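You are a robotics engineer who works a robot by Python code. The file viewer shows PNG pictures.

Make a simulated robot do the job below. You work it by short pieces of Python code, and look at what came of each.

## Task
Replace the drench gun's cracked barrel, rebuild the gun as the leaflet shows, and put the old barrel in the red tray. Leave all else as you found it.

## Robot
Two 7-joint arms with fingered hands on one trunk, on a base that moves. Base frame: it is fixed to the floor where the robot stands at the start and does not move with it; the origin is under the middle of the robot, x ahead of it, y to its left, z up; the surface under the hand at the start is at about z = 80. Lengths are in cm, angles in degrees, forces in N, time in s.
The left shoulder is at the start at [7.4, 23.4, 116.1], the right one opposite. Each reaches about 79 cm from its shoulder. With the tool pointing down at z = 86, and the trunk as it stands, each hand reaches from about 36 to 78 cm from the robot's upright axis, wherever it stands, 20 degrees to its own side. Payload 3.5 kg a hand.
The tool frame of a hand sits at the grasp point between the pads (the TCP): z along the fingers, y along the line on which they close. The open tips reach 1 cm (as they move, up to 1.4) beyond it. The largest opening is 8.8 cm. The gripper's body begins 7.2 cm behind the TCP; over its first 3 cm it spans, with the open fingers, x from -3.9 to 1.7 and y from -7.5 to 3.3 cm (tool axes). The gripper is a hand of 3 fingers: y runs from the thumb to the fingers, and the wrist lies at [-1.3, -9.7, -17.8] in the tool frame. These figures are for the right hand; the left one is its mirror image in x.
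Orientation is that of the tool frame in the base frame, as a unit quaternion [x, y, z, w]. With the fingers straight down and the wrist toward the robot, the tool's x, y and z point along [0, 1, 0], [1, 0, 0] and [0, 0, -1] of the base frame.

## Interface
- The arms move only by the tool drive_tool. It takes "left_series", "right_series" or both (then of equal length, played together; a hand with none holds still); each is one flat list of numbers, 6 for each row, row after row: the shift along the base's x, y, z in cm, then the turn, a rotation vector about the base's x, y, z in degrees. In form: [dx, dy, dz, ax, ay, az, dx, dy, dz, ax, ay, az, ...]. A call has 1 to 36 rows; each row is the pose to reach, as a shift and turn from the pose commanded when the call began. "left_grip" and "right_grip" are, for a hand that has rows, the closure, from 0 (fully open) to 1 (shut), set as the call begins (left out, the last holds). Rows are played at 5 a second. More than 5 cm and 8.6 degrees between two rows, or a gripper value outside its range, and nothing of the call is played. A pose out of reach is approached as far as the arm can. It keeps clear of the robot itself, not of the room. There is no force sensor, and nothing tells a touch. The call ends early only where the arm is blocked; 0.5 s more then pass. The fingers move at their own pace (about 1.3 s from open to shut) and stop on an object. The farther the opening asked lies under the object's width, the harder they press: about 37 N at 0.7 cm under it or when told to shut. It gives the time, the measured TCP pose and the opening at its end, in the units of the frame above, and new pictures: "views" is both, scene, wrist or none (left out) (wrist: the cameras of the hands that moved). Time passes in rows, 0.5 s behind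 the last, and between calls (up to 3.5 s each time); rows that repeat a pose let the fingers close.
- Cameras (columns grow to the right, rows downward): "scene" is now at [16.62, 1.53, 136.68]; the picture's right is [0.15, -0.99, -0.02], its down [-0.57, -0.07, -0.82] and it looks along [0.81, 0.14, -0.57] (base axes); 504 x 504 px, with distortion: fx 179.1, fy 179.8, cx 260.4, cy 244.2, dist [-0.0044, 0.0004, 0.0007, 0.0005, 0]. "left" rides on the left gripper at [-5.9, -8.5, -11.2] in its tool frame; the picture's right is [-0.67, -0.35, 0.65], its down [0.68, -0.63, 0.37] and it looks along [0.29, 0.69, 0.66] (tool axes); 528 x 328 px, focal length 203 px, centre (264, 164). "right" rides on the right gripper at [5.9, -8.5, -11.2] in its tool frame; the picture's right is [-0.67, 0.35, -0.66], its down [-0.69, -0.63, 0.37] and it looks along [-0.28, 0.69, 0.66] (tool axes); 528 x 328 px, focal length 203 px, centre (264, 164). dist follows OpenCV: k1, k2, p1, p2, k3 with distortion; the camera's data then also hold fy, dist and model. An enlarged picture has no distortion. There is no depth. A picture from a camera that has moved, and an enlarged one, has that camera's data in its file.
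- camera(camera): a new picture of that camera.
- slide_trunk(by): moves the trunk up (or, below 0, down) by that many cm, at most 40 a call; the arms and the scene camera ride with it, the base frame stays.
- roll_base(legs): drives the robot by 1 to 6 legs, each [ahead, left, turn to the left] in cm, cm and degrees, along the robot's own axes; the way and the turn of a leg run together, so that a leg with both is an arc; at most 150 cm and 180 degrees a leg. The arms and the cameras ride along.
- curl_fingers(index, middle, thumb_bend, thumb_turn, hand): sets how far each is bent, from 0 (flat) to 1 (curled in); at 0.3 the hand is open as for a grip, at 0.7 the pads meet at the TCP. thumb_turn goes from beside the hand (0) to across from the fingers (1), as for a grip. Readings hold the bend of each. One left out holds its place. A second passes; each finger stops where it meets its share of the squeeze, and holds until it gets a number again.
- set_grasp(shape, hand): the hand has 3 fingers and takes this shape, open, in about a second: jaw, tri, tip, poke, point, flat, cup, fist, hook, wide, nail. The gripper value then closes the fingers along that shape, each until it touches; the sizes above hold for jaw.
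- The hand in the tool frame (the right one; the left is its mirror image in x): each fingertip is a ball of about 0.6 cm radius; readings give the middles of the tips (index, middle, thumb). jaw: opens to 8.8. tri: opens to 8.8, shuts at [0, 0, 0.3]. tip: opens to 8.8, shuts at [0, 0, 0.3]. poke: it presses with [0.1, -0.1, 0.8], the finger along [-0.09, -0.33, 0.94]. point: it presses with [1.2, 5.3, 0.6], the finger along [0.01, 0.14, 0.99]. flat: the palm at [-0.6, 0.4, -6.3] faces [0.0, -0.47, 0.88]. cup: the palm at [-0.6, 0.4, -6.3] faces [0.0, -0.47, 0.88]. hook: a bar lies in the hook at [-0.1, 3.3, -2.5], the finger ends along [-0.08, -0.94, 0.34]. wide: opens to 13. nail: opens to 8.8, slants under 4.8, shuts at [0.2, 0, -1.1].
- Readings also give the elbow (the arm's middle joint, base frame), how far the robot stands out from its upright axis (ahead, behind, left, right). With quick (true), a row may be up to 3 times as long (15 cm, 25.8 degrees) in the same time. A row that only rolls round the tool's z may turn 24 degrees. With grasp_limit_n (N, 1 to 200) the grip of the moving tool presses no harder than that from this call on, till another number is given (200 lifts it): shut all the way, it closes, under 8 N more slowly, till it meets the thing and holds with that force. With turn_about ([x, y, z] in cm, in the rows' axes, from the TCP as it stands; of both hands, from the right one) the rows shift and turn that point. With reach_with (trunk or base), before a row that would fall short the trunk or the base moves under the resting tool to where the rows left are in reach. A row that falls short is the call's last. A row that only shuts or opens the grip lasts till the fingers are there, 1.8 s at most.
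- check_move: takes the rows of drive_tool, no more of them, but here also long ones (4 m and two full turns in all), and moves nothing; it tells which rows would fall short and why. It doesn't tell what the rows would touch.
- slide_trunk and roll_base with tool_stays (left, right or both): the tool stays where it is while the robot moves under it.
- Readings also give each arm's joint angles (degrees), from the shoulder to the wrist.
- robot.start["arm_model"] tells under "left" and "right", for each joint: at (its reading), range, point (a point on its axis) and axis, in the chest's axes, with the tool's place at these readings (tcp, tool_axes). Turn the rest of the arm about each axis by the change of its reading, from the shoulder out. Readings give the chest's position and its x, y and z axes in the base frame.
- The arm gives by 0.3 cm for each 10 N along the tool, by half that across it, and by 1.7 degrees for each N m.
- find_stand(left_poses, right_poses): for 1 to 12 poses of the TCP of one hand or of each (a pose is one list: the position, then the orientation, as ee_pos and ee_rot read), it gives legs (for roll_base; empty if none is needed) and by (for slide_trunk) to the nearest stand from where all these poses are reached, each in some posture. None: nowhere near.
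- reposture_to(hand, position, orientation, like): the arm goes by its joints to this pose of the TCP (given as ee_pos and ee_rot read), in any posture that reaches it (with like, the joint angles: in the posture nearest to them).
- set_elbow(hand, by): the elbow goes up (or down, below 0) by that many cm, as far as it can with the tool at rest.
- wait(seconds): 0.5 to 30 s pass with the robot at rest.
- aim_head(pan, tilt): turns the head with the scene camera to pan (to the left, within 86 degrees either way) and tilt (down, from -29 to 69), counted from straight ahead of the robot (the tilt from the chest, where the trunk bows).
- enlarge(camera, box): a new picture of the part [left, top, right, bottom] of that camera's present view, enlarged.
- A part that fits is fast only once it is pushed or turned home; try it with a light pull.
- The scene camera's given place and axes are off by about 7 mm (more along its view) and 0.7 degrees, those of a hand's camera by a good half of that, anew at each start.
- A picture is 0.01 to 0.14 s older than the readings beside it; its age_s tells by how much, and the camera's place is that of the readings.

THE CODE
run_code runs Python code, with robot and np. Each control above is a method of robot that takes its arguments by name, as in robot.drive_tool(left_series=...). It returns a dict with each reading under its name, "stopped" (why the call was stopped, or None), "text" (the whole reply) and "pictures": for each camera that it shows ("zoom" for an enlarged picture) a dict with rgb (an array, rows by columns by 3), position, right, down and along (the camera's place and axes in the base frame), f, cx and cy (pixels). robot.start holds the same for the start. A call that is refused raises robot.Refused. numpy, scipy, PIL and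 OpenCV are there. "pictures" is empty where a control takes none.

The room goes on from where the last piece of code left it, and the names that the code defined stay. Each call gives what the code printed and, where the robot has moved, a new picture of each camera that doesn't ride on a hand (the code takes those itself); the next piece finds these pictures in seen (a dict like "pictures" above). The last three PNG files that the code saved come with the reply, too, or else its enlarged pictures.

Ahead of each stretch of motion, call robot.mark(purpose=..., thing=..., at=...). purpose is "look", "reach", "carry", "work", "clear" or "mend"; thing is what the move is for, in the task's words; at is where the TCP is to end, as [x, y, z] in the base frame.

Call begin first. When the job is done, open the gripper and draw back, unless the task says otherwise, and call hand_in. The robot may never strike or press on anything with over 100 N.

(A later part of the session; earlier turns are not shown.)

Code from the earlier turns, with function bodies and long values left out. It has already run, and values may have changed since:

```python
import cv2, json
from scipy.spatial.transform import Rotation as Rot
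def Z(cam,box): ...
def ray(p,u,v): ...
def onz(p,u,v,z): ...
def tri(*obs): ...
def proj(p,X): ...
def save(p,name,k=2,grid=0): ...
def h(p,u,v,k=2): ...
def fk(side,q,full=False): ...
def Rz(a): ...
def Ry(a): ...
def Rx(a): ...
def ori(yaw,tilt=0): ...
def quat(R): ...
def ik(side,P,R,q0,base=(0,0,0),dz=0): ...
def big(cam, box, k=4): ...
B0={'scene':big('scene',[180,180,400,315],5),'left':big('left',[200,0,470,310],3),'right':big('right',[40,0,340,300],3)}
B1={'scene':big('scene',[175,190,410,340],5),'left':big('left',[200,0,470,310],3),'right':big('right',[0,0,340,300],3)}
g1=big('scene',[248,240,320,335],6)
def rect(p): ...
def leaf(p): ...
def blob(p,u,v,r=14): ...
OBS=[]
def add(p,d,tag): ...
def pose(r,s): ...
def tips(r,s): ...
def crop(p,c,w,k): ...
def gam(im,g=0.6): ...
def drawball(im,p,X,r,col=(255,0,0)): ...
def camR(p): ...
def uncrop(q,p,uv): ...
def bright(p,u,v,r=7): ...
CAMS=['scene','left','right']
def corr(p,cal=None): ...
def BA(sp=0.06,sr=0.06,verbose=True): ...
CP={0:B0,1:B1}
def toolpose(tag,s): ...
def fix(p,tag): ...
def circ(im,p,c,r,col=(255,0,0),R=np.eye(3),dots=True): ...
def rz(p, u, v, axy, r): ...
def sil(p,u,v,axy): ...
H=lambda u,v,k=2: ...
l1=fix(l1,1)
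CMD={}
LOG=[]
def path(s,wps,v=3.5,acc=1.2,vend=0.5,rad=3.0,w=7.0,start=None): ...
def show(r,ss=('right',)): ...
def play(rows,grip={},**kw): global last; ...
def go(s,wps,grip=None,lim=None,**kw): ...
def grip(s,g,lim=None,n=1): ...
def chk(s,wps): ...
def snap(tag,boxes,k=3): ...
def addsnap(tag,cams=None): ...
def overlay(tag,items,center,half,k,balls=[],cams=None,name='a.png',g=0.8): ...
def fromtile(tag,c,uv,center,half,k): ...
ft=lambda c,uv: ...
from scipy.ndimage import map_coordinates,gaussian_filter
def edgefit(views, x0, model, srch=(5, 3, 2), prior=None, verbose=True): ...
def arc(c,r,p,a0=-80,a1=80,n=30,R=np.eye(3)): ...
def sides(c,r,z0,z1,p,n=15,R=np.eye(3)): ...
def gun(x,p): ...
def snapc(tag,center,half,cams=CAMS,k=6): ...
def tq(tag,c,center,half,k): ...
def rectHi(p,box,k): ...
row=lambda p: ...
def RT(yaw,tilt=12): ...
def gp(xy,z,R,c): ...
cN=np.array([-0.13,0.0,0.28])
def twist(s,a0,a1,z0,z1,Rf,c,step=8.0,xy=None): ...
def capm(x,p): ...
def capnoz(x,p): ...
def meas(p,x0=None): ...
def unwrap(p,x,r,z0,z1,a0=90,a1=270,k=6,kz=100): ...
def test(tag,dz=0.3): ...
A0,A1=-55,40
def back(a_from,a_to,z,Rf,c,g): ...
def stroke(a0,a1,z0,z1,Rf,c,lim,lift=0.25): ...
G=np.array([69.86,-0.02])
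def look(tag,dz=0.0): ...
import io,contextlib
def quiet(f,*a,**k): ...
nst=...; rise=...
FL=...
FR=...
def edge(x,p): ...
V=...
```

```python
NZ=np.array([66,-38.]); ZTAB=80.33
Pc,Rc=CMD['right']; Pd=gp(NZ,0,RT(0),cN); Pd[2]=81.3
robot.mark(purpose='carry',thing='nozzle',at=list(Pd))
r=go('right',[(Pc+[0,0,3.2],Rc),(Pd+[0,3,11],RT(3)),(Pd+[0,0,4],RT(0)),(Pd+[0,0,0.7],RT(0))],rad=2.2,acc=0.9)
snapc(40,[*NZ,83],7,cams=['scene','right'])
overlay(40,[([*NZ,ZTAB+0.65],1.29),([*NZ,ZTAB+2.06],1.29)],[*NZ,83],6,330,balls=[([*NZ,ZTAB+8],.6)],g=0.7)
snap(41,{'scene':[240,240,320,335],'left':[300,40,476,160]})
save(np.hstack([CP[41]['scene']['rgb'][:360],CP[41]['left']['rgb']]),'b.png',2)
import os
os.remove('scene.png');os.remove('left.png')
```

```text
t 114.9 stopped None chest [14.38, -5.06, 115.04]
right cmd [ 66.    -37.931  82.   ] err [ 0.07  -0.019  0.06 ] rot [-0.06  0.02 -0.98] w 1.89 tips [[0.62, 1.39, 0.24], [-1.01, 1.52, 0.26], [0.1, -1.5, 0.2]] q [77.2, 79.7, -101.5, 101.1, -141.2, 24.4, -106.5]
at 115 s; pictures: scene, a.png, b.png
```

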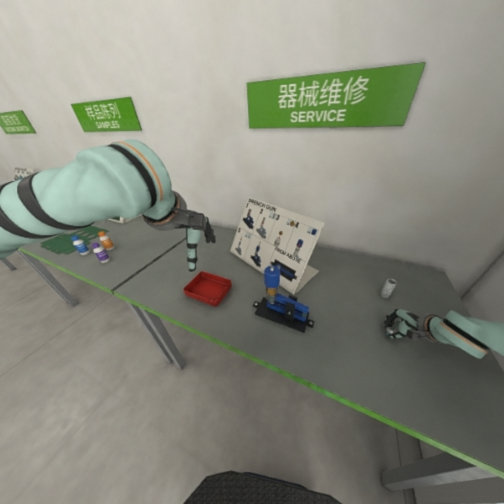

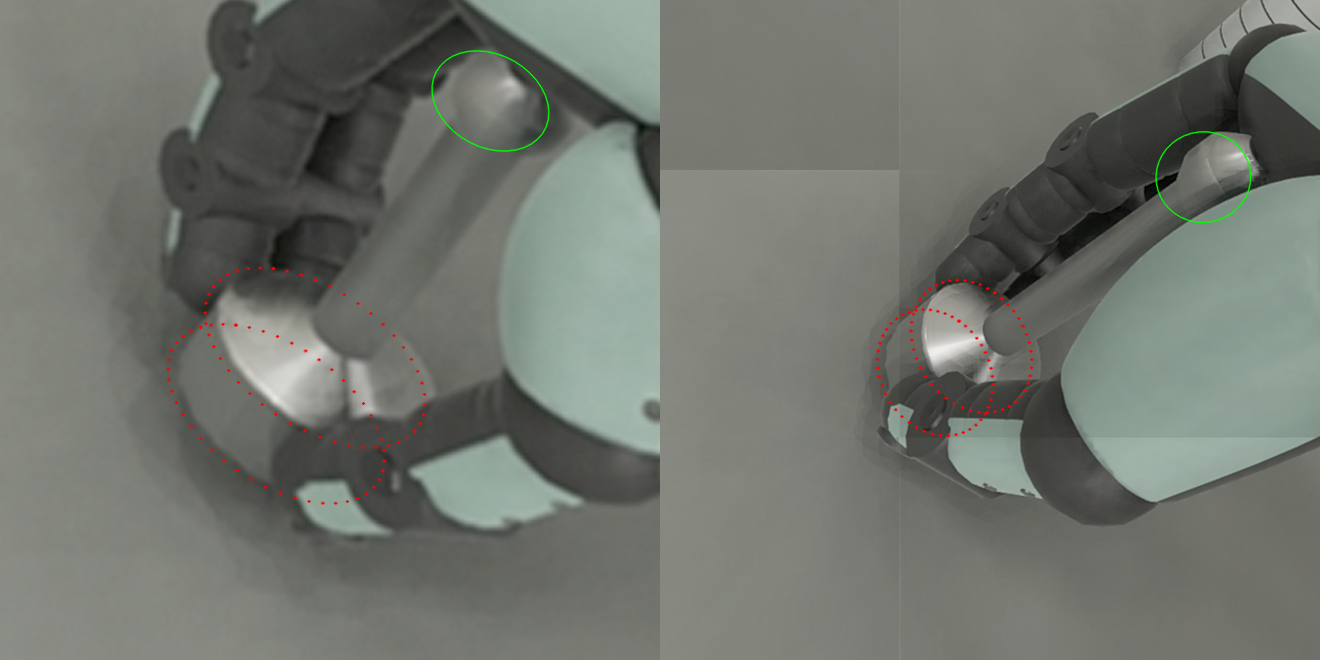

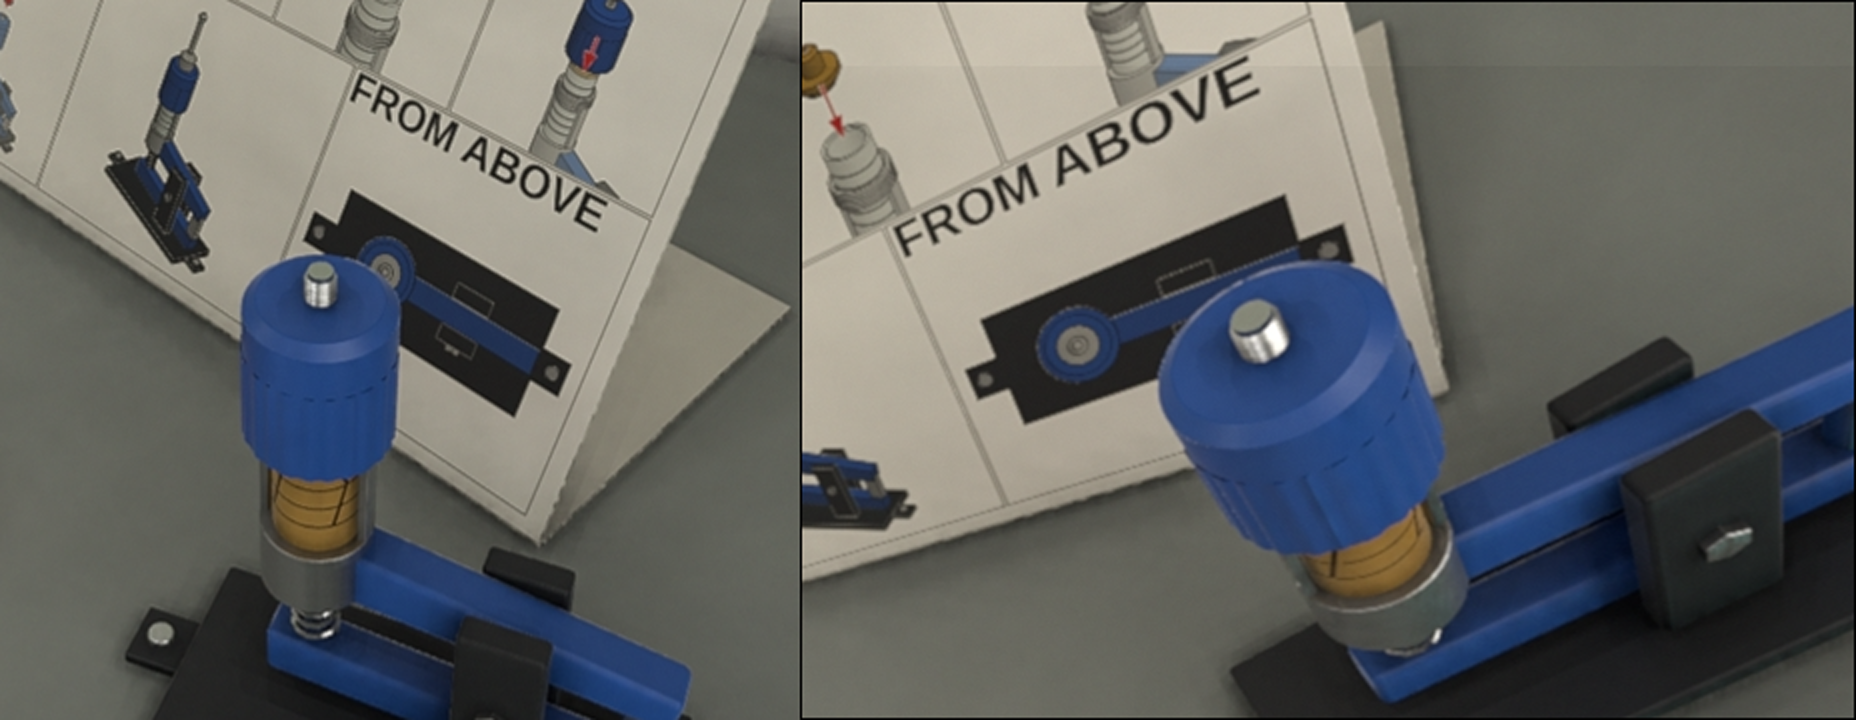

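```python
r=go('right',[(Pd,RT(0))],v=0.4,vend=0.25)
robot.mark(purpose='clear',thing='nozzle',at=list(Pd+[0,0,9]))
r=grip('right',0.52,n=2)
snapc(42,[*NZ,83],7,cams=['scene','right'])
overlay(42,[([*NZ,ZTAB],1.29),([*NZ,ZTAB+1.41],1.29)],[*NZ,83],6,300,balls=[([*NZ,ZTAB+7.4],.6)],g=0.7)
chk('right',[(Pd+[0,0,10],RT(0))]+[((*G,104),ori(a)) for a in (-20,-40)]+[((*G,98.5),ori(a)) for a in (-50,-60,-65,-70,-75,-80,-90)])
```

```text
t 115.8 stopped None chest [14.38, -5.07, 115.04]
right cmd [ 66.    -37.931  81.3  ] err [-0.11   0.141  0.05 ] rot [-0.06  0.02 -0.98] w 1.92 tips [[0.54, 1.36, 0.31], [-1.01, 1.52, 0.26], [0.04, -1.61, 0.14]] q [75.8, 79.0, -100.7, 100.5, -142.6, 24.2, -105.5]
t 117.3 stopped None chest [14.37, -5.06, 115.04]
right cmd [ 66.    -37.931  81.3  ] err [0.06  0.111 0.13 ] rot [-0.06  0.02 -0.98] w 4.11 tips [[0.51, 2.78, 0.29], [-0.98, 2.69, 0.27], [0.0, -2.66, 0.17]] q [75.9, 79.0, -100.8, 100.4, -142.5, 24.2, -105.6]
right hand would fall short: row 6, 7, 8, 9, 10 (row 6: the arm would meet the robot's body; short by 0.0 cm and 5.0 degrees; no clear posture reaches the last pose from here; it does with the base 7.1 cm ahead and 7.1 to the left; it does with the tool turned by [21.0, -22.0, 0.0] degrees about the base axes; with reach_with the robot looks for a place from which the rows are in reach)
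right fingertips at the last pose, as now bent (base frame): [[70.4, -2.7, 98.3], [68.9, -2.7, 98.3], [70.0, 2.7, 98.3]]
at 117 s; pictures: scene, a.png
```

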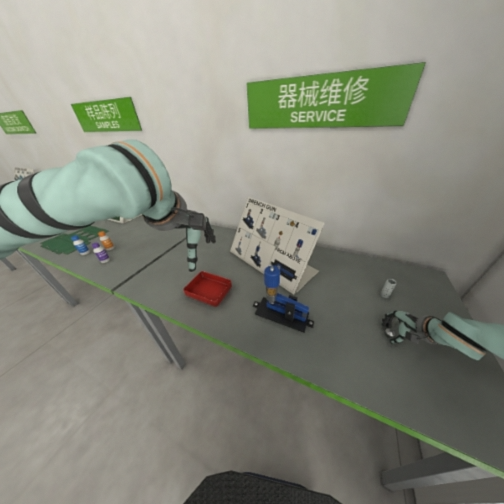

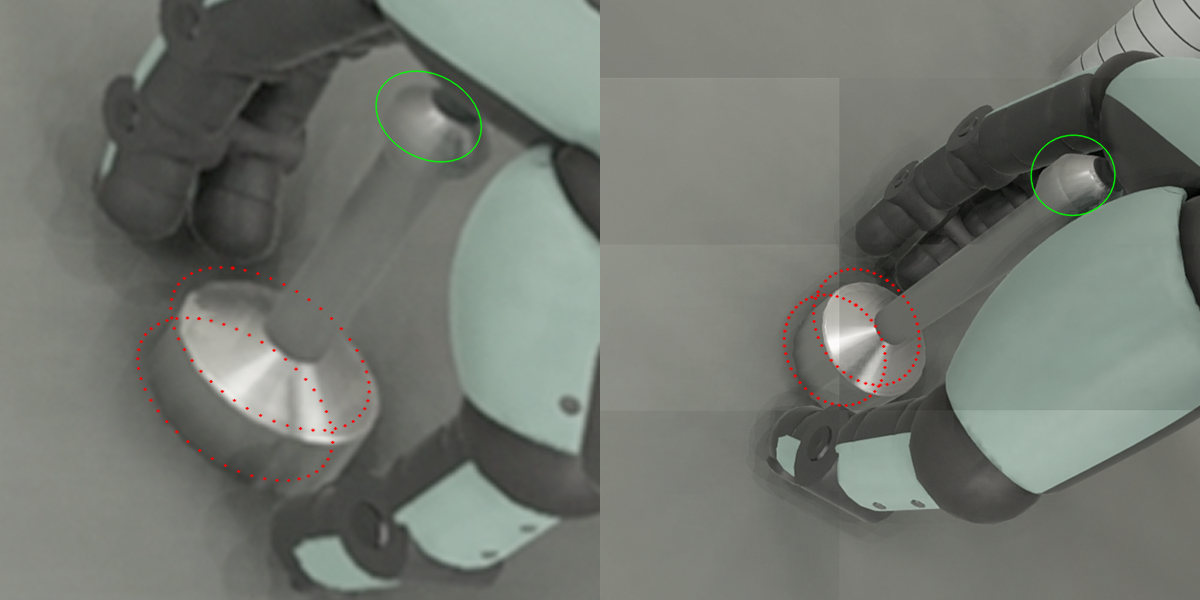

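```python
def nozm(x,p):
    c=lambda z:np.array([x[0],x[1],x[2]+z])
    return [arc(c(1.41),1.29,p,-170,170,60),arc(c(0),1.29,p,-70,70,20)]
def coarse(q,model,x0,rng=0.5):
    g=sum(np.hypot(*np.gradient(gaussian_filter(q['rgb'][...,c].astype(float),1.2))) for c in range(3)); g=np.minimum(g,12)
    uv=proj(q,np.vstack(model(x0,q))); s=q['f']/((x0[:3]-q['position'])@q['along']); n=int(rng*s); best=(0,0,0); stp=1 if n<15 else 2
    for du in range(-n,n+1,stp):
        for dv in range(-n,n+1,stp):
            v=map_coordinates(g,[uv[:,1]+dv,uv[:,0]+du],order=1).mean()
            if v>best[0]: best=(v,du,dv)
    x1=np.array(x0,float); x1[:3]+=(best[1]*q['right']+best[2]*q['down'])/s; return x1,s
def fit1(p,model,x0,prior,rng=0.5,z=None):
    q=corr(p); x1,s=coarse(q,model,np.array(x0,float),rng)
    if z is not None:
        d=x1[:3]-q['position']; x1[:3]=q['position']+d*(z-q['position'][2])/d[2]
    return edgefit([q],x1,model,(int(0.1*s)+2,3,2),prior=prior)
for c in('scene','right'): fit1(CP[42][c],nozm,[*NZ,ZTAB],[1,1,.01],z=80.35)
print(toolpose(42,'right')[0],CMD['right'][0])
CMD['right']=[CMD['right'][0]+[0.09,0.05,0.06],Rz(-0.92)@CMD['right'][1]]
G=np.array([69.93,-0.03]); c0=np.array([0,0,0.28])
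B0_,B1_=-58,46
Pc,Rc=CMD['right']
robot.mark(purpose='reach',thing='cap',at=[*G,98.6])
r=go('right',[(Pc+[0,-0.3,11],Rc),((69,-9,104.5),ori(-48)),((*G,103.5),ori(B0_)),((*G,98.6),ori(B0_))],grip=0.24,rad=3,v=4,w=8)
```

```text
fit [ 65.783 -38.043  80.35 ] n 76 med 0.25
fit [ 66.056 -38.362  80.038] n 70 med 0.27
[ 66.129 -38.027  81.395] [ 66.    -37.931  81.3  ]
t 122.5 stopped None chest [14.7, -4.73, 114.51]
right cmd [69.93 -0.03 98.6 ] err [-0.1  -0.09  0.09] rot [-0.19 -0.17 -0.2 ] w 6.5 tips [[0.57, 3.88, 0.26], [-1.09, 3.95, 0.3], [-0.05, -3.97, 0.2]] q [120.1, 4.8, -108.2, 49.8, -119.1, 111.7, -94.7]
at 122 s; pictures: scene
```

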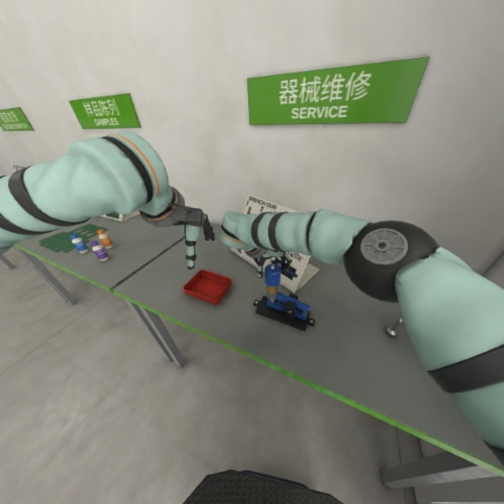

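```python
def roll(da,step,dz=0.0,pre=None):
    n=int(np.ceil(abs(da)/step))+1; w=np.ones(n); w[0]=w[-1]=0.5; t=np.cumsum(w)/w.sum()
    return np.array([[0,0,0,0,0,da*u] for u in t])
def capm(x,p):
    c=lambda z:np.array([x[0],x[1],x[2]+z])
    return [arc(c(0),2.03,p,-150,150,60),arc(c(-0.41),2.44,p,-80,80,40),arc(c(-5.5),2.44,p,-70,70,30)]+sides(c(0),2.44,-5,-0.6,p,20)
def cupm(x,p):
    c=lambda z:np.array([x[0],x[1],x[2]+z])
    return [arc(c(0),1.91,p,-80,50,40),arc(c(-2.45),1.91,p,-70,30,30)]+sides(c(0),1.91,-2.3,-0.1,p,12)
def lookcap(tag,rise=0,show_=True):
    snapc(tag,[*G,95],7.5,cams=['scene','left'])
    out=[]
    for c in('scene','left'):
        a=quiet(fit1,CP[tag][c],capm,[*G,99.92+rise],[.1,.1,.1]); b=quiet(fit1,CP[tag][c],cupm,[*G,90.2],[.1,.1,.1])
        q=corr(CP[tag][c])
        # height of each where its sight line passes the axis fixed by the cup
        def hz(X): d=X-q['position']; t=((G-q['position'][:2])@d[:2])/(d[:2]@d[:2]); return q['position'][2]+t*d[2]
        out.append(hz(a)-hz(b)); print(c,a,b,round(out[-1],3))
    if show_: overlay(tag,[],[*G,96],7,300,g=0.7)
    return out
robot.mark(purpose='work',thing='cap',at=[*G,98.6])
r=grip('right',1,lim=30)
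r=play({'right':roll(B1_-B0_,12)})
o=lookcap(43)
CP[44]={'scene':g1,'left':l1}
for c,p in CP[44].items():
    p.pop('dist',None); a=fit1(p,capm,[*G,99.92],[.1,.1,.1]); b=fit1(p,cupm,[*G,90.2],[.1,.1,.1]); q=corr(p)
    def hz(X): d=X-q['position']; t=((G-q['position'][:2])@d[:2])/(d[:2]@d[:2]); return q['position'][2]+t*d[2]
    print('before',c,hz(a)-hz(b))
```

```text
t 124.2 stopped None chest [14.66, -4.7, 114.52]
right cmd [69.93 -0.03 98.6 ] err [-0.13 -0.03  0.  ] rot [-0.3 -0.2 -0.2] w 3.59 tips [[0.52, 2.74, 0.27], [-0.9, 2.5, 0.3], [0.05, -2.61, 0.13]] q [120.1, 4.7, -108.3, 49.6, -119.1, 111.8, -94.8]
t 126.5 stopped None chest [14.63, -5.0, 114.79]
right cmd [69.93 -0.03 98.6 ] err [-0.06  0.02  0.1 ] rot [ 0.19 -0.45 -0.05] w 3.4 tips [[0.28, 2.68, 0.24], [-0.91, 2.63, 0.29], [-0.2, -2.67, 0.22]] q [106.2, 36.3, -90.9, 83.5, -107.0, 50.0, -163.2]
scene [69.966  0.008 99.987] [69.828  0.015 90.061] 10.074
left [69.901 -0.042 99.831] [69.724  0.073 90.106] 10.081
fit [ 69.737   0.009 100.073] n 163 med 0.4
fit [69.772  0.02  90.033] n 71 med 0.23
before scene 10.045369033799858
fit [70.366  0.308 99.895] n 132 med 0.43
fit [69.07   0.828 92.631] n 62 med 0.49
before left 9.446735272064089
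at 127 s; pictures: scene, a.png
```

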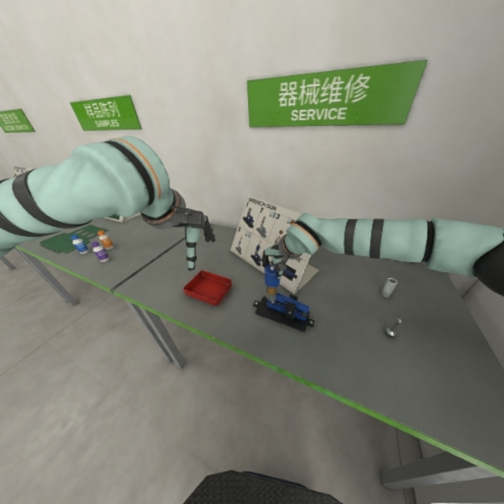

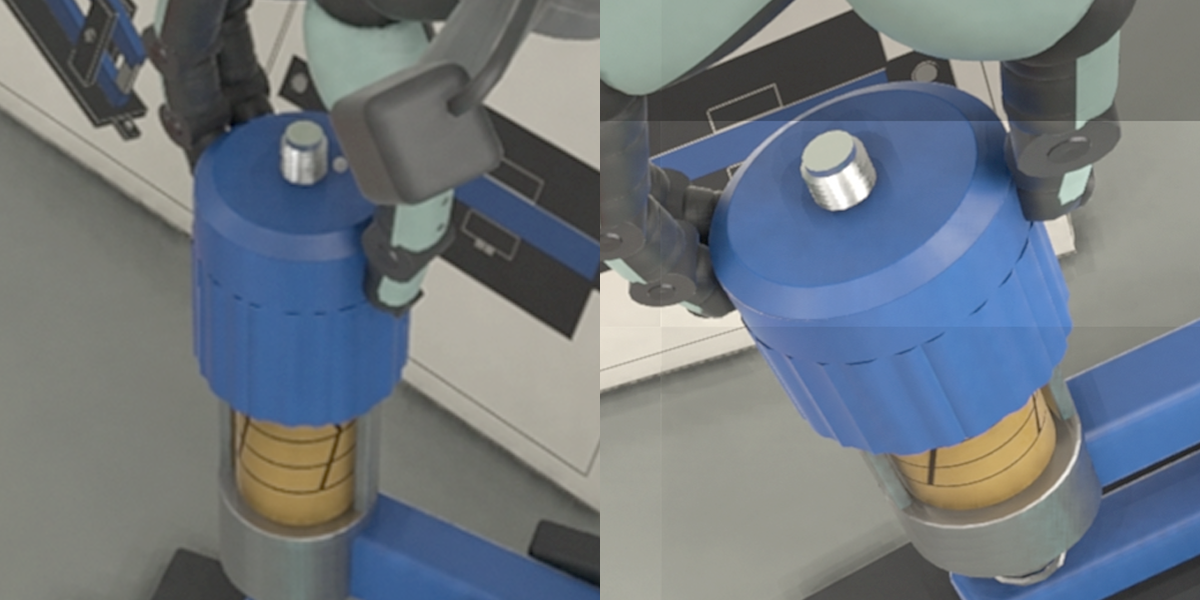

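```python
ims=[]
for p in (CP[41]['left'],CP[43]['left'],CP[41]['scene'],CP[43]['scene']):
    x=fit1(p,capm,[*G,99.92],[.1,.1,.1]); ims.append(gam(unwrap(p,x,2.44,-3.2,-1.4),.7))
    b=fit1(p,cupm,[G[0]-.1,G[1]+.05,90.1],[.1,.1,.1],rng=0.3); q=corr(p); print(hz(x)-hz(b))
save(np.vstack(ims),'a.png',1)
```

```text
fit [ 69.586   0.001 100.231] n 145 med 0.42
fit [69.725 -0.003 89.999] n 76 med 0.29
10.17481539933722
fit [69.901 -0.042 99.831] n 121 med 0.61
fit [69.731  0.072 90.088] n 75 med 0.57
10.08602525320093
fit [69.898 -0.035 99.958] n 143 med 0.3
fit [69.787 -0.03  90.358] n 68 med 0.29
9.734001830190323
fit [69.966  0.008 99.987] n 128 med 0.49
fit [69.823  0.016 90.081] n 57 med 0.2
10.058724690711472
at 127 s; pictures: a.png
```

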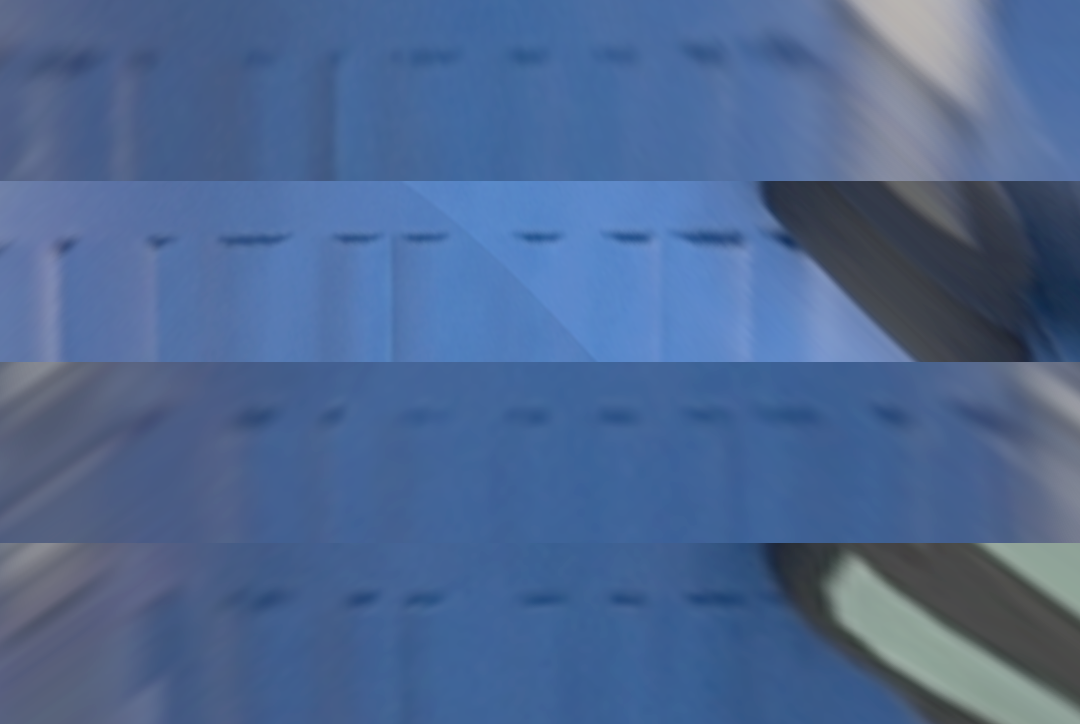

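```python
def gap(p):
    q=corr(p); d=q['position'][:2]-G; a0=np.arctan2(d[1],d[0]); im=p['rgb'].astype(np.float32)
    def prof(r,z,da):
        a=a0+np.radians(np.linspace(-da,da,41))
        X=np.stack(np.broadcast_arrays(G[0]+r*np.cos(a)[None],G[1]+r*np.sin(a)[None],z[:,None]),-1)
        uv=proj(q,X).astype(np.float32); return cv2.remap(im,uv[...,0],uv[...,1],cv2.INTER_LINEAR).mean(1)
    z=np.arange(93.6,97,0.005); v=prof(2.44,z,20); bl=(v[:,2]-v[:,0])/v.sum(1); th=(bl[-60:].mean()+bl[:30].mean())/2; zc=z[np.argmax(bl>th)]
    z=np.arange(86.8,88.7,0.005); v=prof(1.91,z,12); 
    z2=np.arange(89.2,91.5,0.005); v=prof(1.65,z2,15); ye=(v[:,0]-v[:,2])/v.sum(1); th=(np.percentile(ye,90)+ye[:30].mean())/2; zk=z2[np.argmax(ye>th)]
    return round(zc-zk,3)
for p in (g1,CP[41]['scene'],CP[43]['scene'],CP[41]['left'],CP[43]['left']): print(gap(p))
def capcycle(tag,lift=0.3,dz=0.05,lim=22):
    P0=CMD['right'][0]
    play({'right':np.vstack([[[0,0,0,0,0,0]],roll(B0_-B1_,20)])},{'right':0.3})
    grip('right',1,lim=lim)
    rows=roll(B1_-B0_,14); rows=np.vstack([rows,rows[-1]+[0,0,lift,0,0,0]])
    r=play({'right':rows})
    snapc(tag,[*G,95],7.5,cams=['scene','left']); return r,[gap(CP[tag][c]) for c in('scene','left')]
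r,gp_=capcycle(45); print(gp_)
overlay(45,[],[*G,96],7,250,g=0.7)
```

```text
4.555
4.495
4.595
4.23
4.24
t 129.4 stopped None chest [14.63, -4.79, 114.75]
right cmd [69.93 -0.03 98.6 ] err [0.03 0.07 0.12] rot [0.11 0.03 0.16] w 6.25 tips [[0.49, 3.68, 0.41], [-0.86, 3.66, 0.34], [0.04, -3.81, 0.31]] q [119.9, 4.6, -108.9, 49.5, -117.9, 110.7, -94.6]
t 130.7 stopped None chest [14.61, -4.82, 114.75]
right cmd [69.93 -0.03 98.6 ] err [0.03 0.08 0.15] rot [-0.   -0.    0.27] w 4.1 tips [[0.55, 2.76, 0.37], [-1.11, 2.6, 0.37], [-0.12, -2.79, 0.32]] q [119.9, 4.5, -108.9, 49.5, -118.0, 110.6, -94.6]
t 133.0 stopped None chest [14.75, -4.8, 114.82]
right cmd [69.93 -0.03 98.9 ] err [ 0.08 -0.05 -0.29] rot [ 0.06 -0.15  0.21] w 3.66 tips [[0.5, 2.71, 0.28], [-0.87, 2.62, 0.33], [-0.09, -2.75, 0.18]] q [107.2, 36.4, -92.0, 83.5, -105.3, 49.2, -163.5]
[np.float64(4.625), np.float64(4.285)]
at 133 s; pictures: scene, a.png
```

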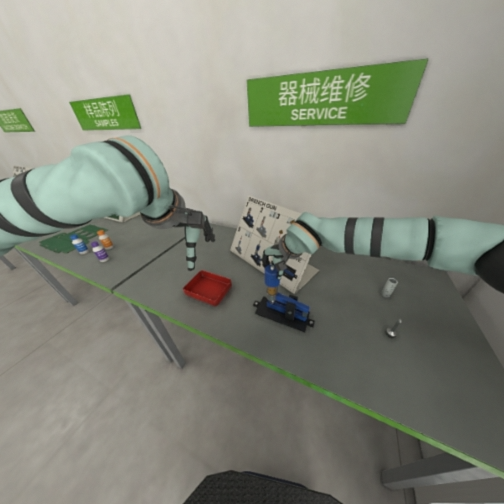

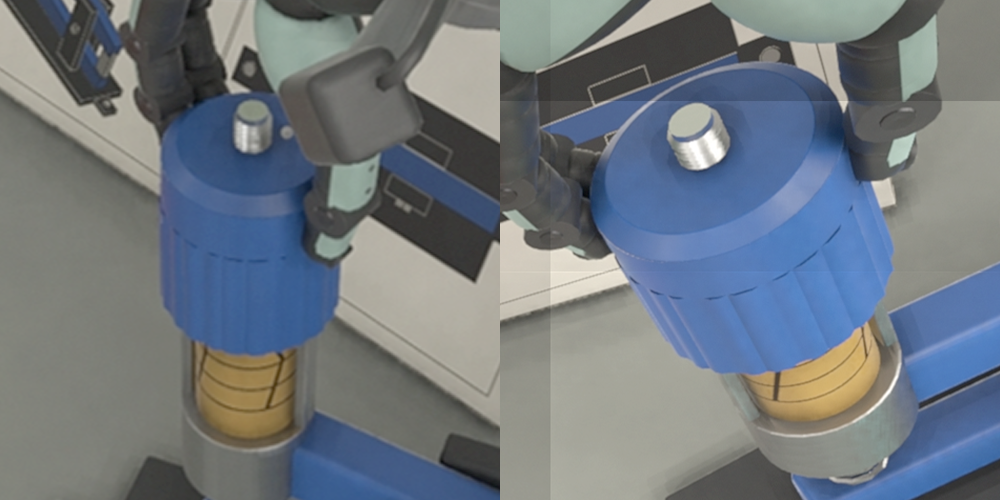

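```python
def capcycle(tag,lift=0.3,dz=0.05,lim=20):
    rows=roll(B0_-B1_,20); rows[:,2]=dz-lift
    quiet(play,{'right':np.vstack([[[0,0,dz-lift,0,0,0]],rows])},{'right':0.3})
    quiet(grip,'right',1,lim=lim)
    rows=roll(B1_-B0_,14); rows=np.vstack([rows,rows[-1]+[0,0,lift,0,0,0]])
    r=play({'right':rows})
    snapc(tag,[*G,95],7.5,cams=['scene','left']); return r,np.array([gap(CP[tag][c]) for c in('scene','left')])
prev=np.array(gp_); ncap=2
for i in range(10):
    r,gp_=capcycle(46+i); ncap+=1; d=(gp_-prev).mean(); print(ncap,gp_,d); prev=gp_
    if r['stopped'] or d>0.14 or d<0.0: break
overlay(46+i,[],[*G,96],7,250,g=0.7)
```

```text
t 138.6 stopped None chest [14.83, -4.94, 114.86]
right cmd [69.93 -0.03 98.95] err [ 0.14 -0.15 -0.21] rot [-0.09 -0.21  0.06] w 3.81 tips [[0.52, 2.71, 0.35], [-1.0, 2.49, 0.29], [0.0, -2.72, 0.25]] q [107.4, 36.2, -92.6, 83.3, -105.0, 48.8, -163.3]
3 [4.715 4.335] 0.06999999999999984
t 144.4 stopped None chest [14.69, -4.9, 114.69]
right cmd [69.93 -0.03 99.  ] err [-0.03  0.04 -0.2 ] rot [ 0.21 -0.09  0.1 ] w 3.78 tips [[0.48, 2.67, 0.43], [-0.99, 2.72, 0.44], [-0.01, -2.71, 0.2]] q [108.2, 36.4, -92.9, 83.7, -104.5, 48.6, -163.0]
4 [4.775 4.39 ] 0.05750000000000011
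t 150.3 stopped None chest [14.73, -4.86, 115.1]
right cmd [69.93 -0.03 99.05] err [ 0.21 -0.08 -0.14] rot [-0.11  0.04  0.46] w 3.72 tips [[0.5, 2.81, 0.25], [-0.95, 2.62, 0.38], [0.08, -2.62, 0.22]] q [107.7, 36.2, -93.1, 83.1, -103.9, 48.2, -163.9]
5 [4.825 4.48 ] 0.07000000000000028
t 156.0 stopped None chest [14.87, -4.87, 114.69]
right cmd [69.93 -0.03 99.1 ] err [ 0.07  0.02 -0.12] rot [-0.13 -0.32  0.31] w 3.7 tips [[0.55, 2.68, 0.3], [-0.94, 2.41, 0.28], [-0.16, -2.74, 0.25]] q [108.9, 36.4, -93.8, 83.6, -103.4, 47.9, -163.2]
6 [4.875 4.51 ] 0.03999999999999959
t 162.2 stopped None chest [15.03, -4.73, 114.23]
right cmd [69.93 -0.03 99.15] err [ 0.03 -0.16 -0.15] rot [ 0.17 -0.19  0.06] w 3.68 tips [[0.44, 2.65, 0.41], [-0.94, 2.42, 0.3], [-0.13, -2.64, 0.19]] q [110.6, 36.8, -95.1, 84.0, -102.0, 47.2, -162.6]
7 [4.93 4.58] 0.0625
t 168.3 stopped None chest [14.94, -4.96, 114.17]
right cmd [69.93 -0.03 99.2 ] err [ 0.13 -0.1  -0.21] rot [-0.13 -0.32 -0.31] w 3.74 tips [[0.5, 2.7, 0.26], [-0.99, 2.51, 0.3], [0.01, -2.64, 0.42]] q [111.6, 36.8, -96.2, 84.0, -101.0, 46.7, -162.3]
8 [4.95  4.615] 0.027500000000000302
t 174.5 stopped None chest [14.96, -4.75, 114.37]
right cmd [69.93 -0.03 99.25] err [ 0.06 -0.06 -0.08] rot [ 0.13 -0.3  -0.05] w 3.75 tips [[0.55, 2.61, 0.32], [-0.98, 2.63, 0.45], [0.09, -2.67, 0.24]] q [111.6, 36.7, -96.8, 84.1, -100.4, 45.6, -162.1]
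9 [4.98  4.685] 0.04999999999999982
t 180.5 stopped None chest [14.97, -4.85, 114.07]
right cmd [69.93 -0.03 99.3 ] err [-0.07  0.14 -0.29] rot [ 0.08 -0.4   0.21] w 3.82 tips [[0.49, 2.71, 0.31], [-0.86, 2.57, 0.24], [-0.1, -2.72, 0.19]] q [112.5, 36.7, -97.8, 84.2, -99.5, 44.9, -161.9]
10 [5.05 4.73] 0.05750000000000011
t 186.3 stopped None chest [15.01, -4.8, 114.26]
right cmd [69.93 -0.03 99.35] err [ 0.1  -0.06 -0.32] rot [ 0.28 -0.24  0.31] w 3.73 tips [[0.61, 2.69, 0.32], [-0.91, 2.66, 0.39], [-0.08, -2.68, 0.19]] q [111.8, 36.9, -96.6, 84.1, -99.8, 45.8, -162.9]
11 [5.06 4.77] 0.024999999999999467
t 191.9 stopped None chest [14.95, -4.71, 114.13]
right cmd [69.93 -0.03 99.4 ] err [ 0.15 -0.08 -0.1 ] rot [-0.09 -0.21  0.21] w 3.73 tips [[0.5, 2.58, 0.31], [-0.94, 2.5, 0.35], [-0.09, -2.71, 0.18]] q [112.6, 36.7, -97.2, 83.8, -99.0, 45.9, -163.2]
12 [5.12 4.85] 0.07000000000000028
at 192 s; pictures: scene, a.png
```

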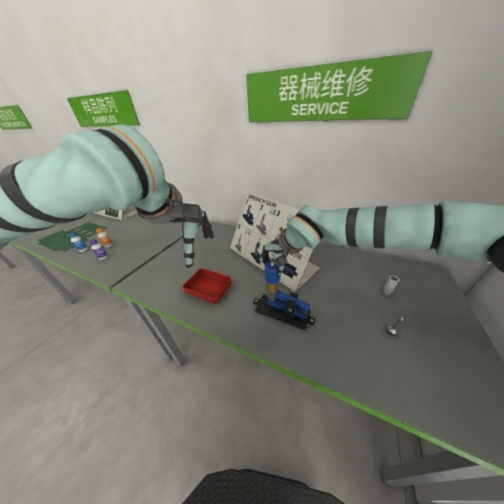

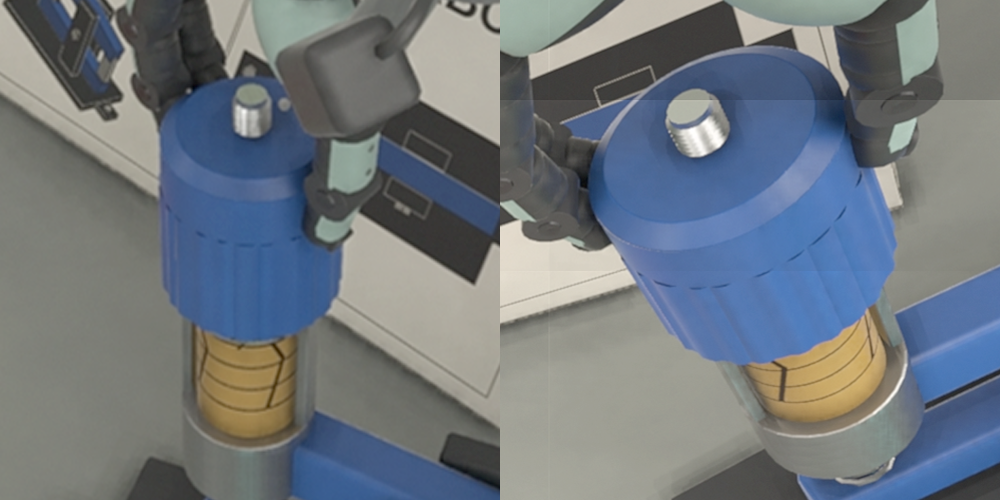

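```python
def gap(p):
    q=corr(p); d=q['position'][:2]-G; a0=np.arctan2(d[1],d[0]); im=p['rgb'].astype(np.float32)
    def prof(r,z,da):
        a=a0+np.radians(np.linspace(-da,da,41))
        X=np.stack(np.broadcast_arrays(G[0]+r*np.cos(a)[None],G[1]+r*np.sin(a)[None],z[:,None]),-1)
        uv=proj(q,X).astype(np.float32); return cv2.remap(im,uv[...,0],uv[...,1],cv2.INTER_LINEAR).mean(1)
    z=np.arange(97.3,93.6,-0.005); v=prof(2.44,z,20); bl=(v[:,2]-v[:,0])/v.sum(1); th=0.55*bl[:60].mean(); zc=z[np.argmax(bl<th)]
    z2=np.arange(89.2,91.5,0.005); v=prof(1.65,z2,15); ye=(v[:,0]-v[:,2])/v.sum(1); th=(np.percentile(ye,90)+ye[:30].mean())/2; zk=z2[np.argmax(ye>th)]
    return round(float(zc-zk),3)
print('tight',gap(g1),gap(CP[41]['scene']),gap(CP[41]['left']))
for t in [43]+list(range(45,56)): print(t,[gap(CP[t][c]) for c in('scene','left')],end='; ')
prev=np.array([gap(CP[55][c]) for c in('scene','left')])
for i in range(6):
    r,gp_=capcycle(56+i); ncap+=1; d=(gp_-prev).mean(); print(ncap,gp_,d); prev=gp_
    if r['stopped'] or d>0.14 or d<0.0: break
overlay(56+i,[],[*G,96],7,250,g=0.7)
```

```text
tight 4.615 4.565 4.32
43 [4.655, 4.285]; 45 [4.69, 4.34]; 46 [4.775, 4.39]; 47 [4.835, 4.44]; 48 [4.885, 4.53]; 49 [4.935, 4.56]; 50 [4.99, 4.63]; 51 [5.005, 4.655]; 52 [5.045, 4.73]; 53 [5.12, 4.775]; 54 [5.135, 4.82]; 55 [5.2, 4.91]; t 198.0 stopped None chest [14.88, -4.38, 113.99]
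right cmd [69.93 -0.03 99.45] err [ 0.07  0.77 -0.16] rot [-0.2 -1.4 -0.2] w 2.12 tips [[0.61, 1.94, 0.38], [-1.15, 2.13, 0.28], [2.26, -0.82, -0.25]] q [112.5, 36.7, -96.7, 84.8, -102.4, 45.9, -160.1]
13 [5.14 4.85] -0.0600000000000005
at 198 s; pictures: scene, a.png
```

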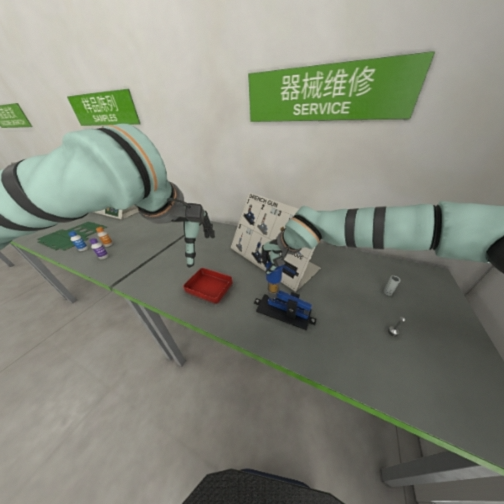

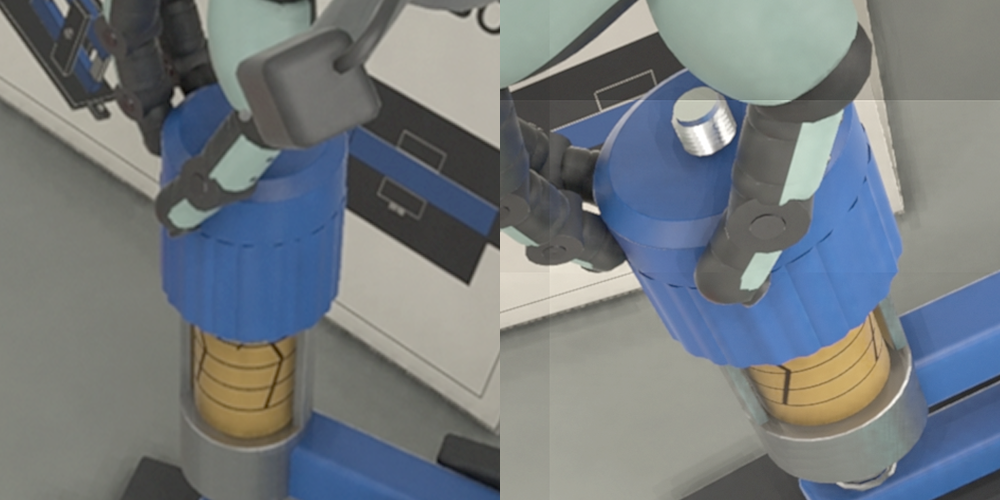

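```python
for rr,cm in LOG[-6:]:
    P,R=pose(rr,'right'); print(rr['time_s'],P-cm['right'][0],Rot.from_matrix(R@cm['right'][1].T).as_rotvec(degrees=True).round(1),rr['right_gripper_width'],rr['right_bend'],rr['right_fingertips'])
print(last['text'])
def capm6(x,p):
    R=Rot.from_rotvec([x[3],x[4],0],degrees=True).as_matrix(); c=lambda z:x[:3]+R[:,2]*z
    return [arc(c(0),2.03,p,-150,150,60,R),arc(c(-0.41),2.44,p,-80,80,40,R),arc(c(-5.5),2.44,p,-70,70,30,R)]+sides(c(0),2.44,-5,-0.6,p,20,R=R)
ims=[]
for t in (54,55,56):
    for c in('scene','left'):
        x=fit1(CP[t][c],capm6,[*G,100.5,0,0],[.1,.1,.1,5,5]); b=fit1(CP[t][c],cupm,[G[0]-.1,G[1]+.05,90.1],[.1,.1,.1],rng=0.3)
        if c=='left': ims.append(gam(unwrap(CP[t][c],x,2.44,-3.2,-1.4),.7))
save(np.vstack(ims),'b.png',1)
snapc(57,[*G,97],7)
overlay(57,[],[*G,97],6,330,g=0.7)
```

```text
188.2 [-0.07 -0.03  0.  ] [ 0.2 -0.2 -0.1] 6.12 [0.42, 0.41, 0.43, 0.99] [[0.48, 3.7, 0.29], [-1.03, 3.71, 0.42], [-0.05, -3.69, 0.22]]
189.5 [-0.08 -0.07  0.01] [ 0.1 -0.2  0. ] 4.3 [0.51, 0.52, 0.5, 1.0] [[0.5, 2.69, 0.25], [-0.98, 2.58, 0.31], [-0.02, -2.83, 0.19]]
191.9 [ 0.15 -0.08 -0.1 ] [-0.1 -0.2  0.2] 3.73 [0.51, 0.53, 0.55, 1.0] [[0.5, 2.58, 0.31], [-0.94, 2.5, 0.35], [-0.09, -2.71, 0.18]]
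193.9 [-0.05 -0.08  0.03] [ 0.1 -0.2  0. ] 6.18 [0.41, 0.42, 0.42, 0.99] [[0.52, 3.63, 0.32], [-0.99, 3.67, 0.28], [-0.01, -3.77, 0.1]]
195.6 [-0.06 -0.06  0.07] [-0.  -0.3  0.2] 3.78 [0.52, 0.53, 0.55, 1.0] [[0.6, 2.58, 0.27], [-0.91, 2.48, 0.35], [0.04, -2.6, 0.25]]
198.0 [ 0.07  0.77 -0.16] [-0.2 -1.4 -0.2] 2.12 [0.58, 0.56, 0.63, 0.87] [[0.61, 1.94, 0.38], [-1.15, 2.13, 0.28], [2.26, -0.82, -0.25]]
time_s: 198.0
left_ee_pos: [58.1, 14.56, 114.12]
left_ee_rot: [0.707, 0.708, -0.002, 0.001]
left_gripper_width: 8.75
left_shape: jaw
left_bend: [0.3, 0.3, 0.3, 0.97]
left_fingertips: [[-0.44, 4.96, 0.25], [0.86, 5.01, 0.34], [0.0, -4.95, 0.07]]
left_joint angles: [97.3, 77.1, -51.0, 125.2, 120.4, -114.2, 108.1]
left_elbow: [38.79, 40.86, 124.06]
right_ee_pos: [70.0, 0.74, 99.29]
right_ee_rot: [0.376, 0.926, 0.003, 0.012]
right_gripper_width: 2.12
right_shape: jaw
right_bend: [0.58, 0.56, 0.63, 0.87]
right_fingertips: [[0.61, 1.94, 0.38], [-1.15, 2.13, 0.28], [2.26, -0.82, -0.25]]
right_joint angles: [112.5, 36.7, -96.7, 84.8, -102.4, 45.9, -160.1]
right_elbow: [49.42, -32.02, 124.4]
right joints allow a turn about the tool's z of: [100.0, 0.0]
trunk travel left (down, up): [-22.0, 23.5]
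robot x, y, heading: [12.97, -5.02, -0.1]
stands out: [61.9, 26.3, 53.3, 33.4]
chest position: [14.88, -4.38, 113.99]
chest axes: [[0.9883, -0.0006, -0.1526], [-0.0003, 1.0, -0.0061], [0.1526, 0.0061, 0.9883]]
head pan, tilt: [8.9, 26.9]
fit [ 69.92   -0.005 100.541  -0.016   0.245] n 133 med 0.46
fit [69.803 -0.    90.09 ] n 72 med 0.23
fit [ 69.94   -0.175 100.396   0.127   0.672] n 138 med 0.48
fit [69.684 -0.041 90.281] n 74 med 0.53
fit [ 69.94    0.04  100.555  -0.488  -0.023] n 131 med 0.27
fit [69.8    0.007 90.081] n 73 med 0.22
fit [ 69.788  -0.13  100.483  -0.061   0.017] n 134 med 0.52
fit [69.632 -0.038 90.189] n 78 med 0.66
fit [ 69.567  -0.057 100.892   0.019  -0.474] n 122 med 0.46
fit [69.812 -0.026 90.073] n 72 med 0.24
fit [ 69.32   -0.015 101.032   0.002  -0.84 ] n 108 med 0.69
fit [69.546 -0.086 90.169] n 80 med 0.57
at 198 s; pictures: b.png, a.png
```

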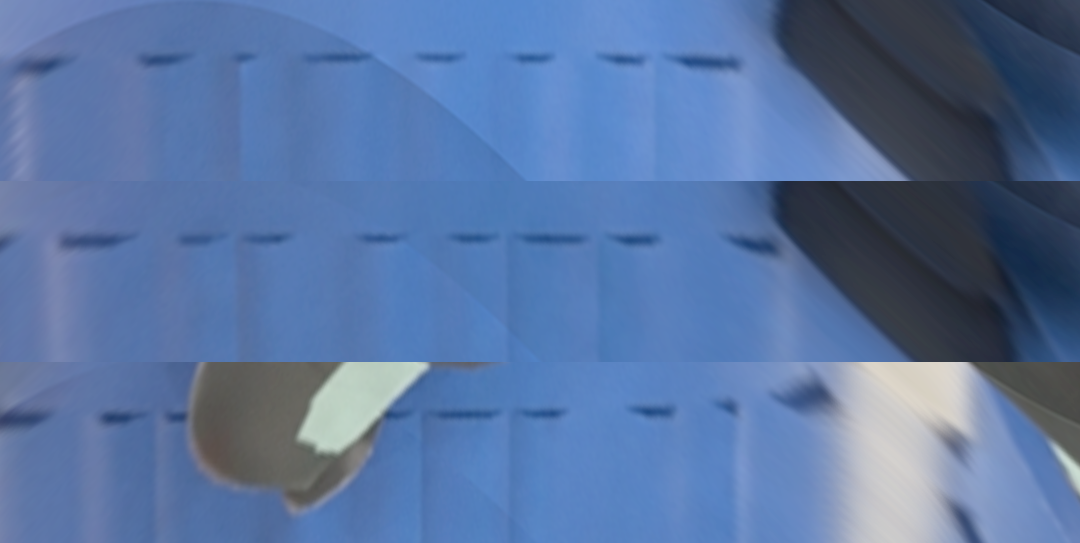

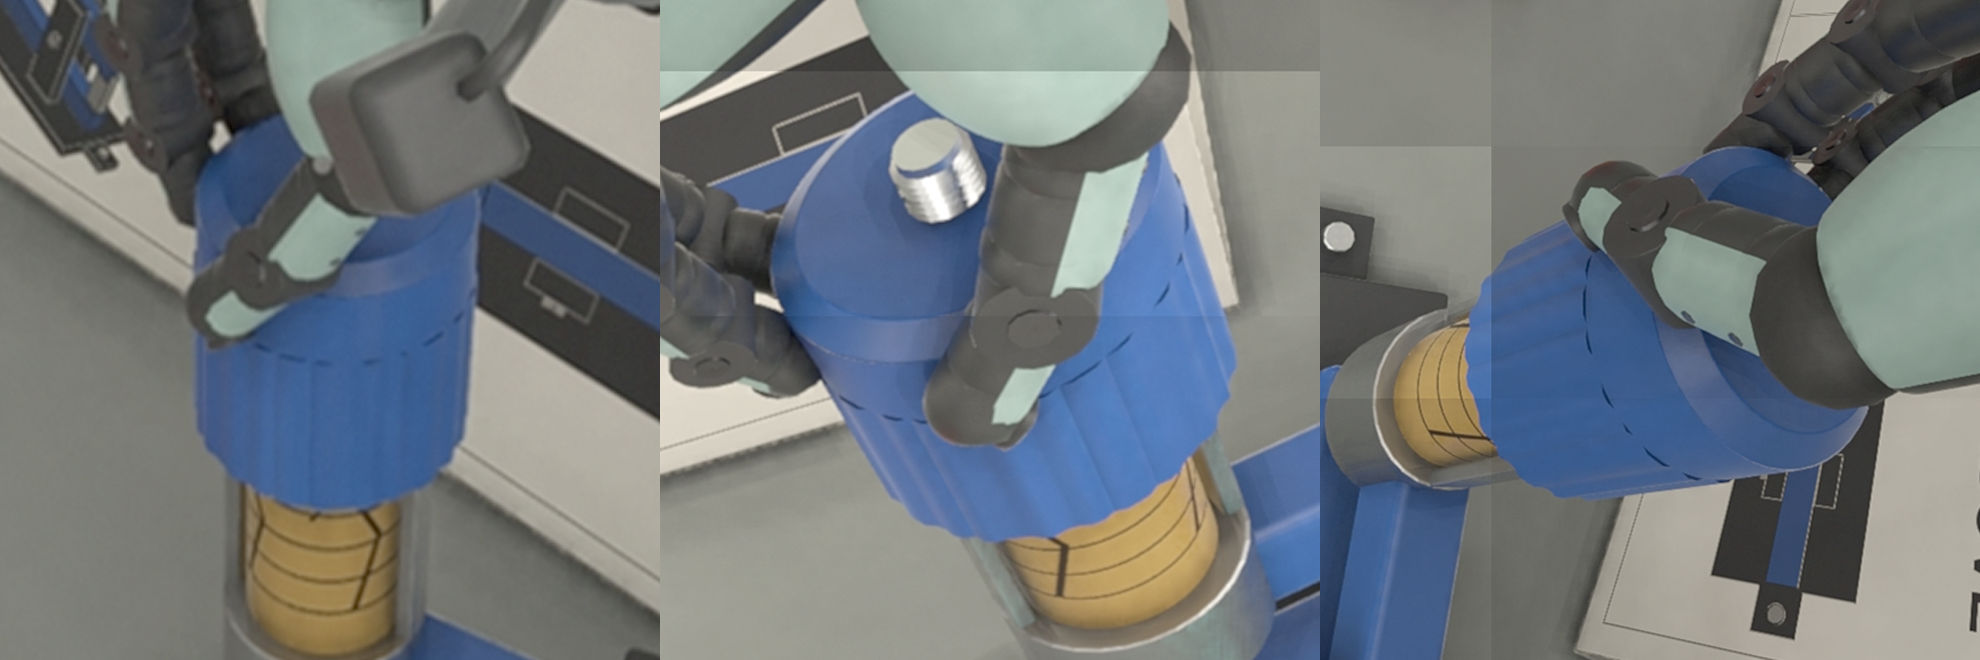

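```python
robot.mark(purpose='mend',thing='cap',at=[*G,99.15])
rows=roll(-76,15); rows[:,2]=-0.3
r=play({'right':rows},{'right':0.22})
snapc(58,[*G,96],7.5)
print([gap(CP[58][c]) for c in('scene','left')])
ims=[]
for c in CAMS:
    x=fit1(CP[58][c],capm6,[*G,100.5,0,0],[.1,.1,.1,5,5]); b=fit1(CP[58][c],cupm,[G[0]-.1,G[1]+.05,90.1],[.1,.1,.1],rng=0.3)
    ims.append(gam(unwrap(CP[58][c],x,2.44,-3.2,-1.4),.7))
save(np.vstack(ims),'b.png',1)
overlay(58,[],[*G,97],6.5,330,g=0.7)
```

```text
t 199.8 stopped None chest [14.88, -4.77, 114.04]
right cmd [69.93 -0.03 99.15] err [ 0.05 -0.02  0.01] rot [-0.14 -0.21  0.1 ] w 6.92 tips [[0.56, 4.15, 0.29], [-0.91, 4.05, 0.35], [0.02, -4.12, 0.37]] q [125.3, 16.3, -109.7, 71.9, -115.4, 88.3, -96.1]
[5.155, 4.715]
fit [ 69.943  -0.05  100.509  -0.113   0.419] n 118 med 0.36
fit [69.806 -0.048 90.289] n 64 med 0.19
fit [ 69.157   0.198 101.273  -0.622  -0.498] n 64 med 0.4
fit [69.553  0.005 90.09 ] n 78 med 0.52
fit [ 70.027   0.05  100.484   0.874  -0.719] n 122 med 0.56
fit [69.931  0.356 90.573] n 86 med 0.5
at 200 s; pictures: scene, b.png, a.png
```

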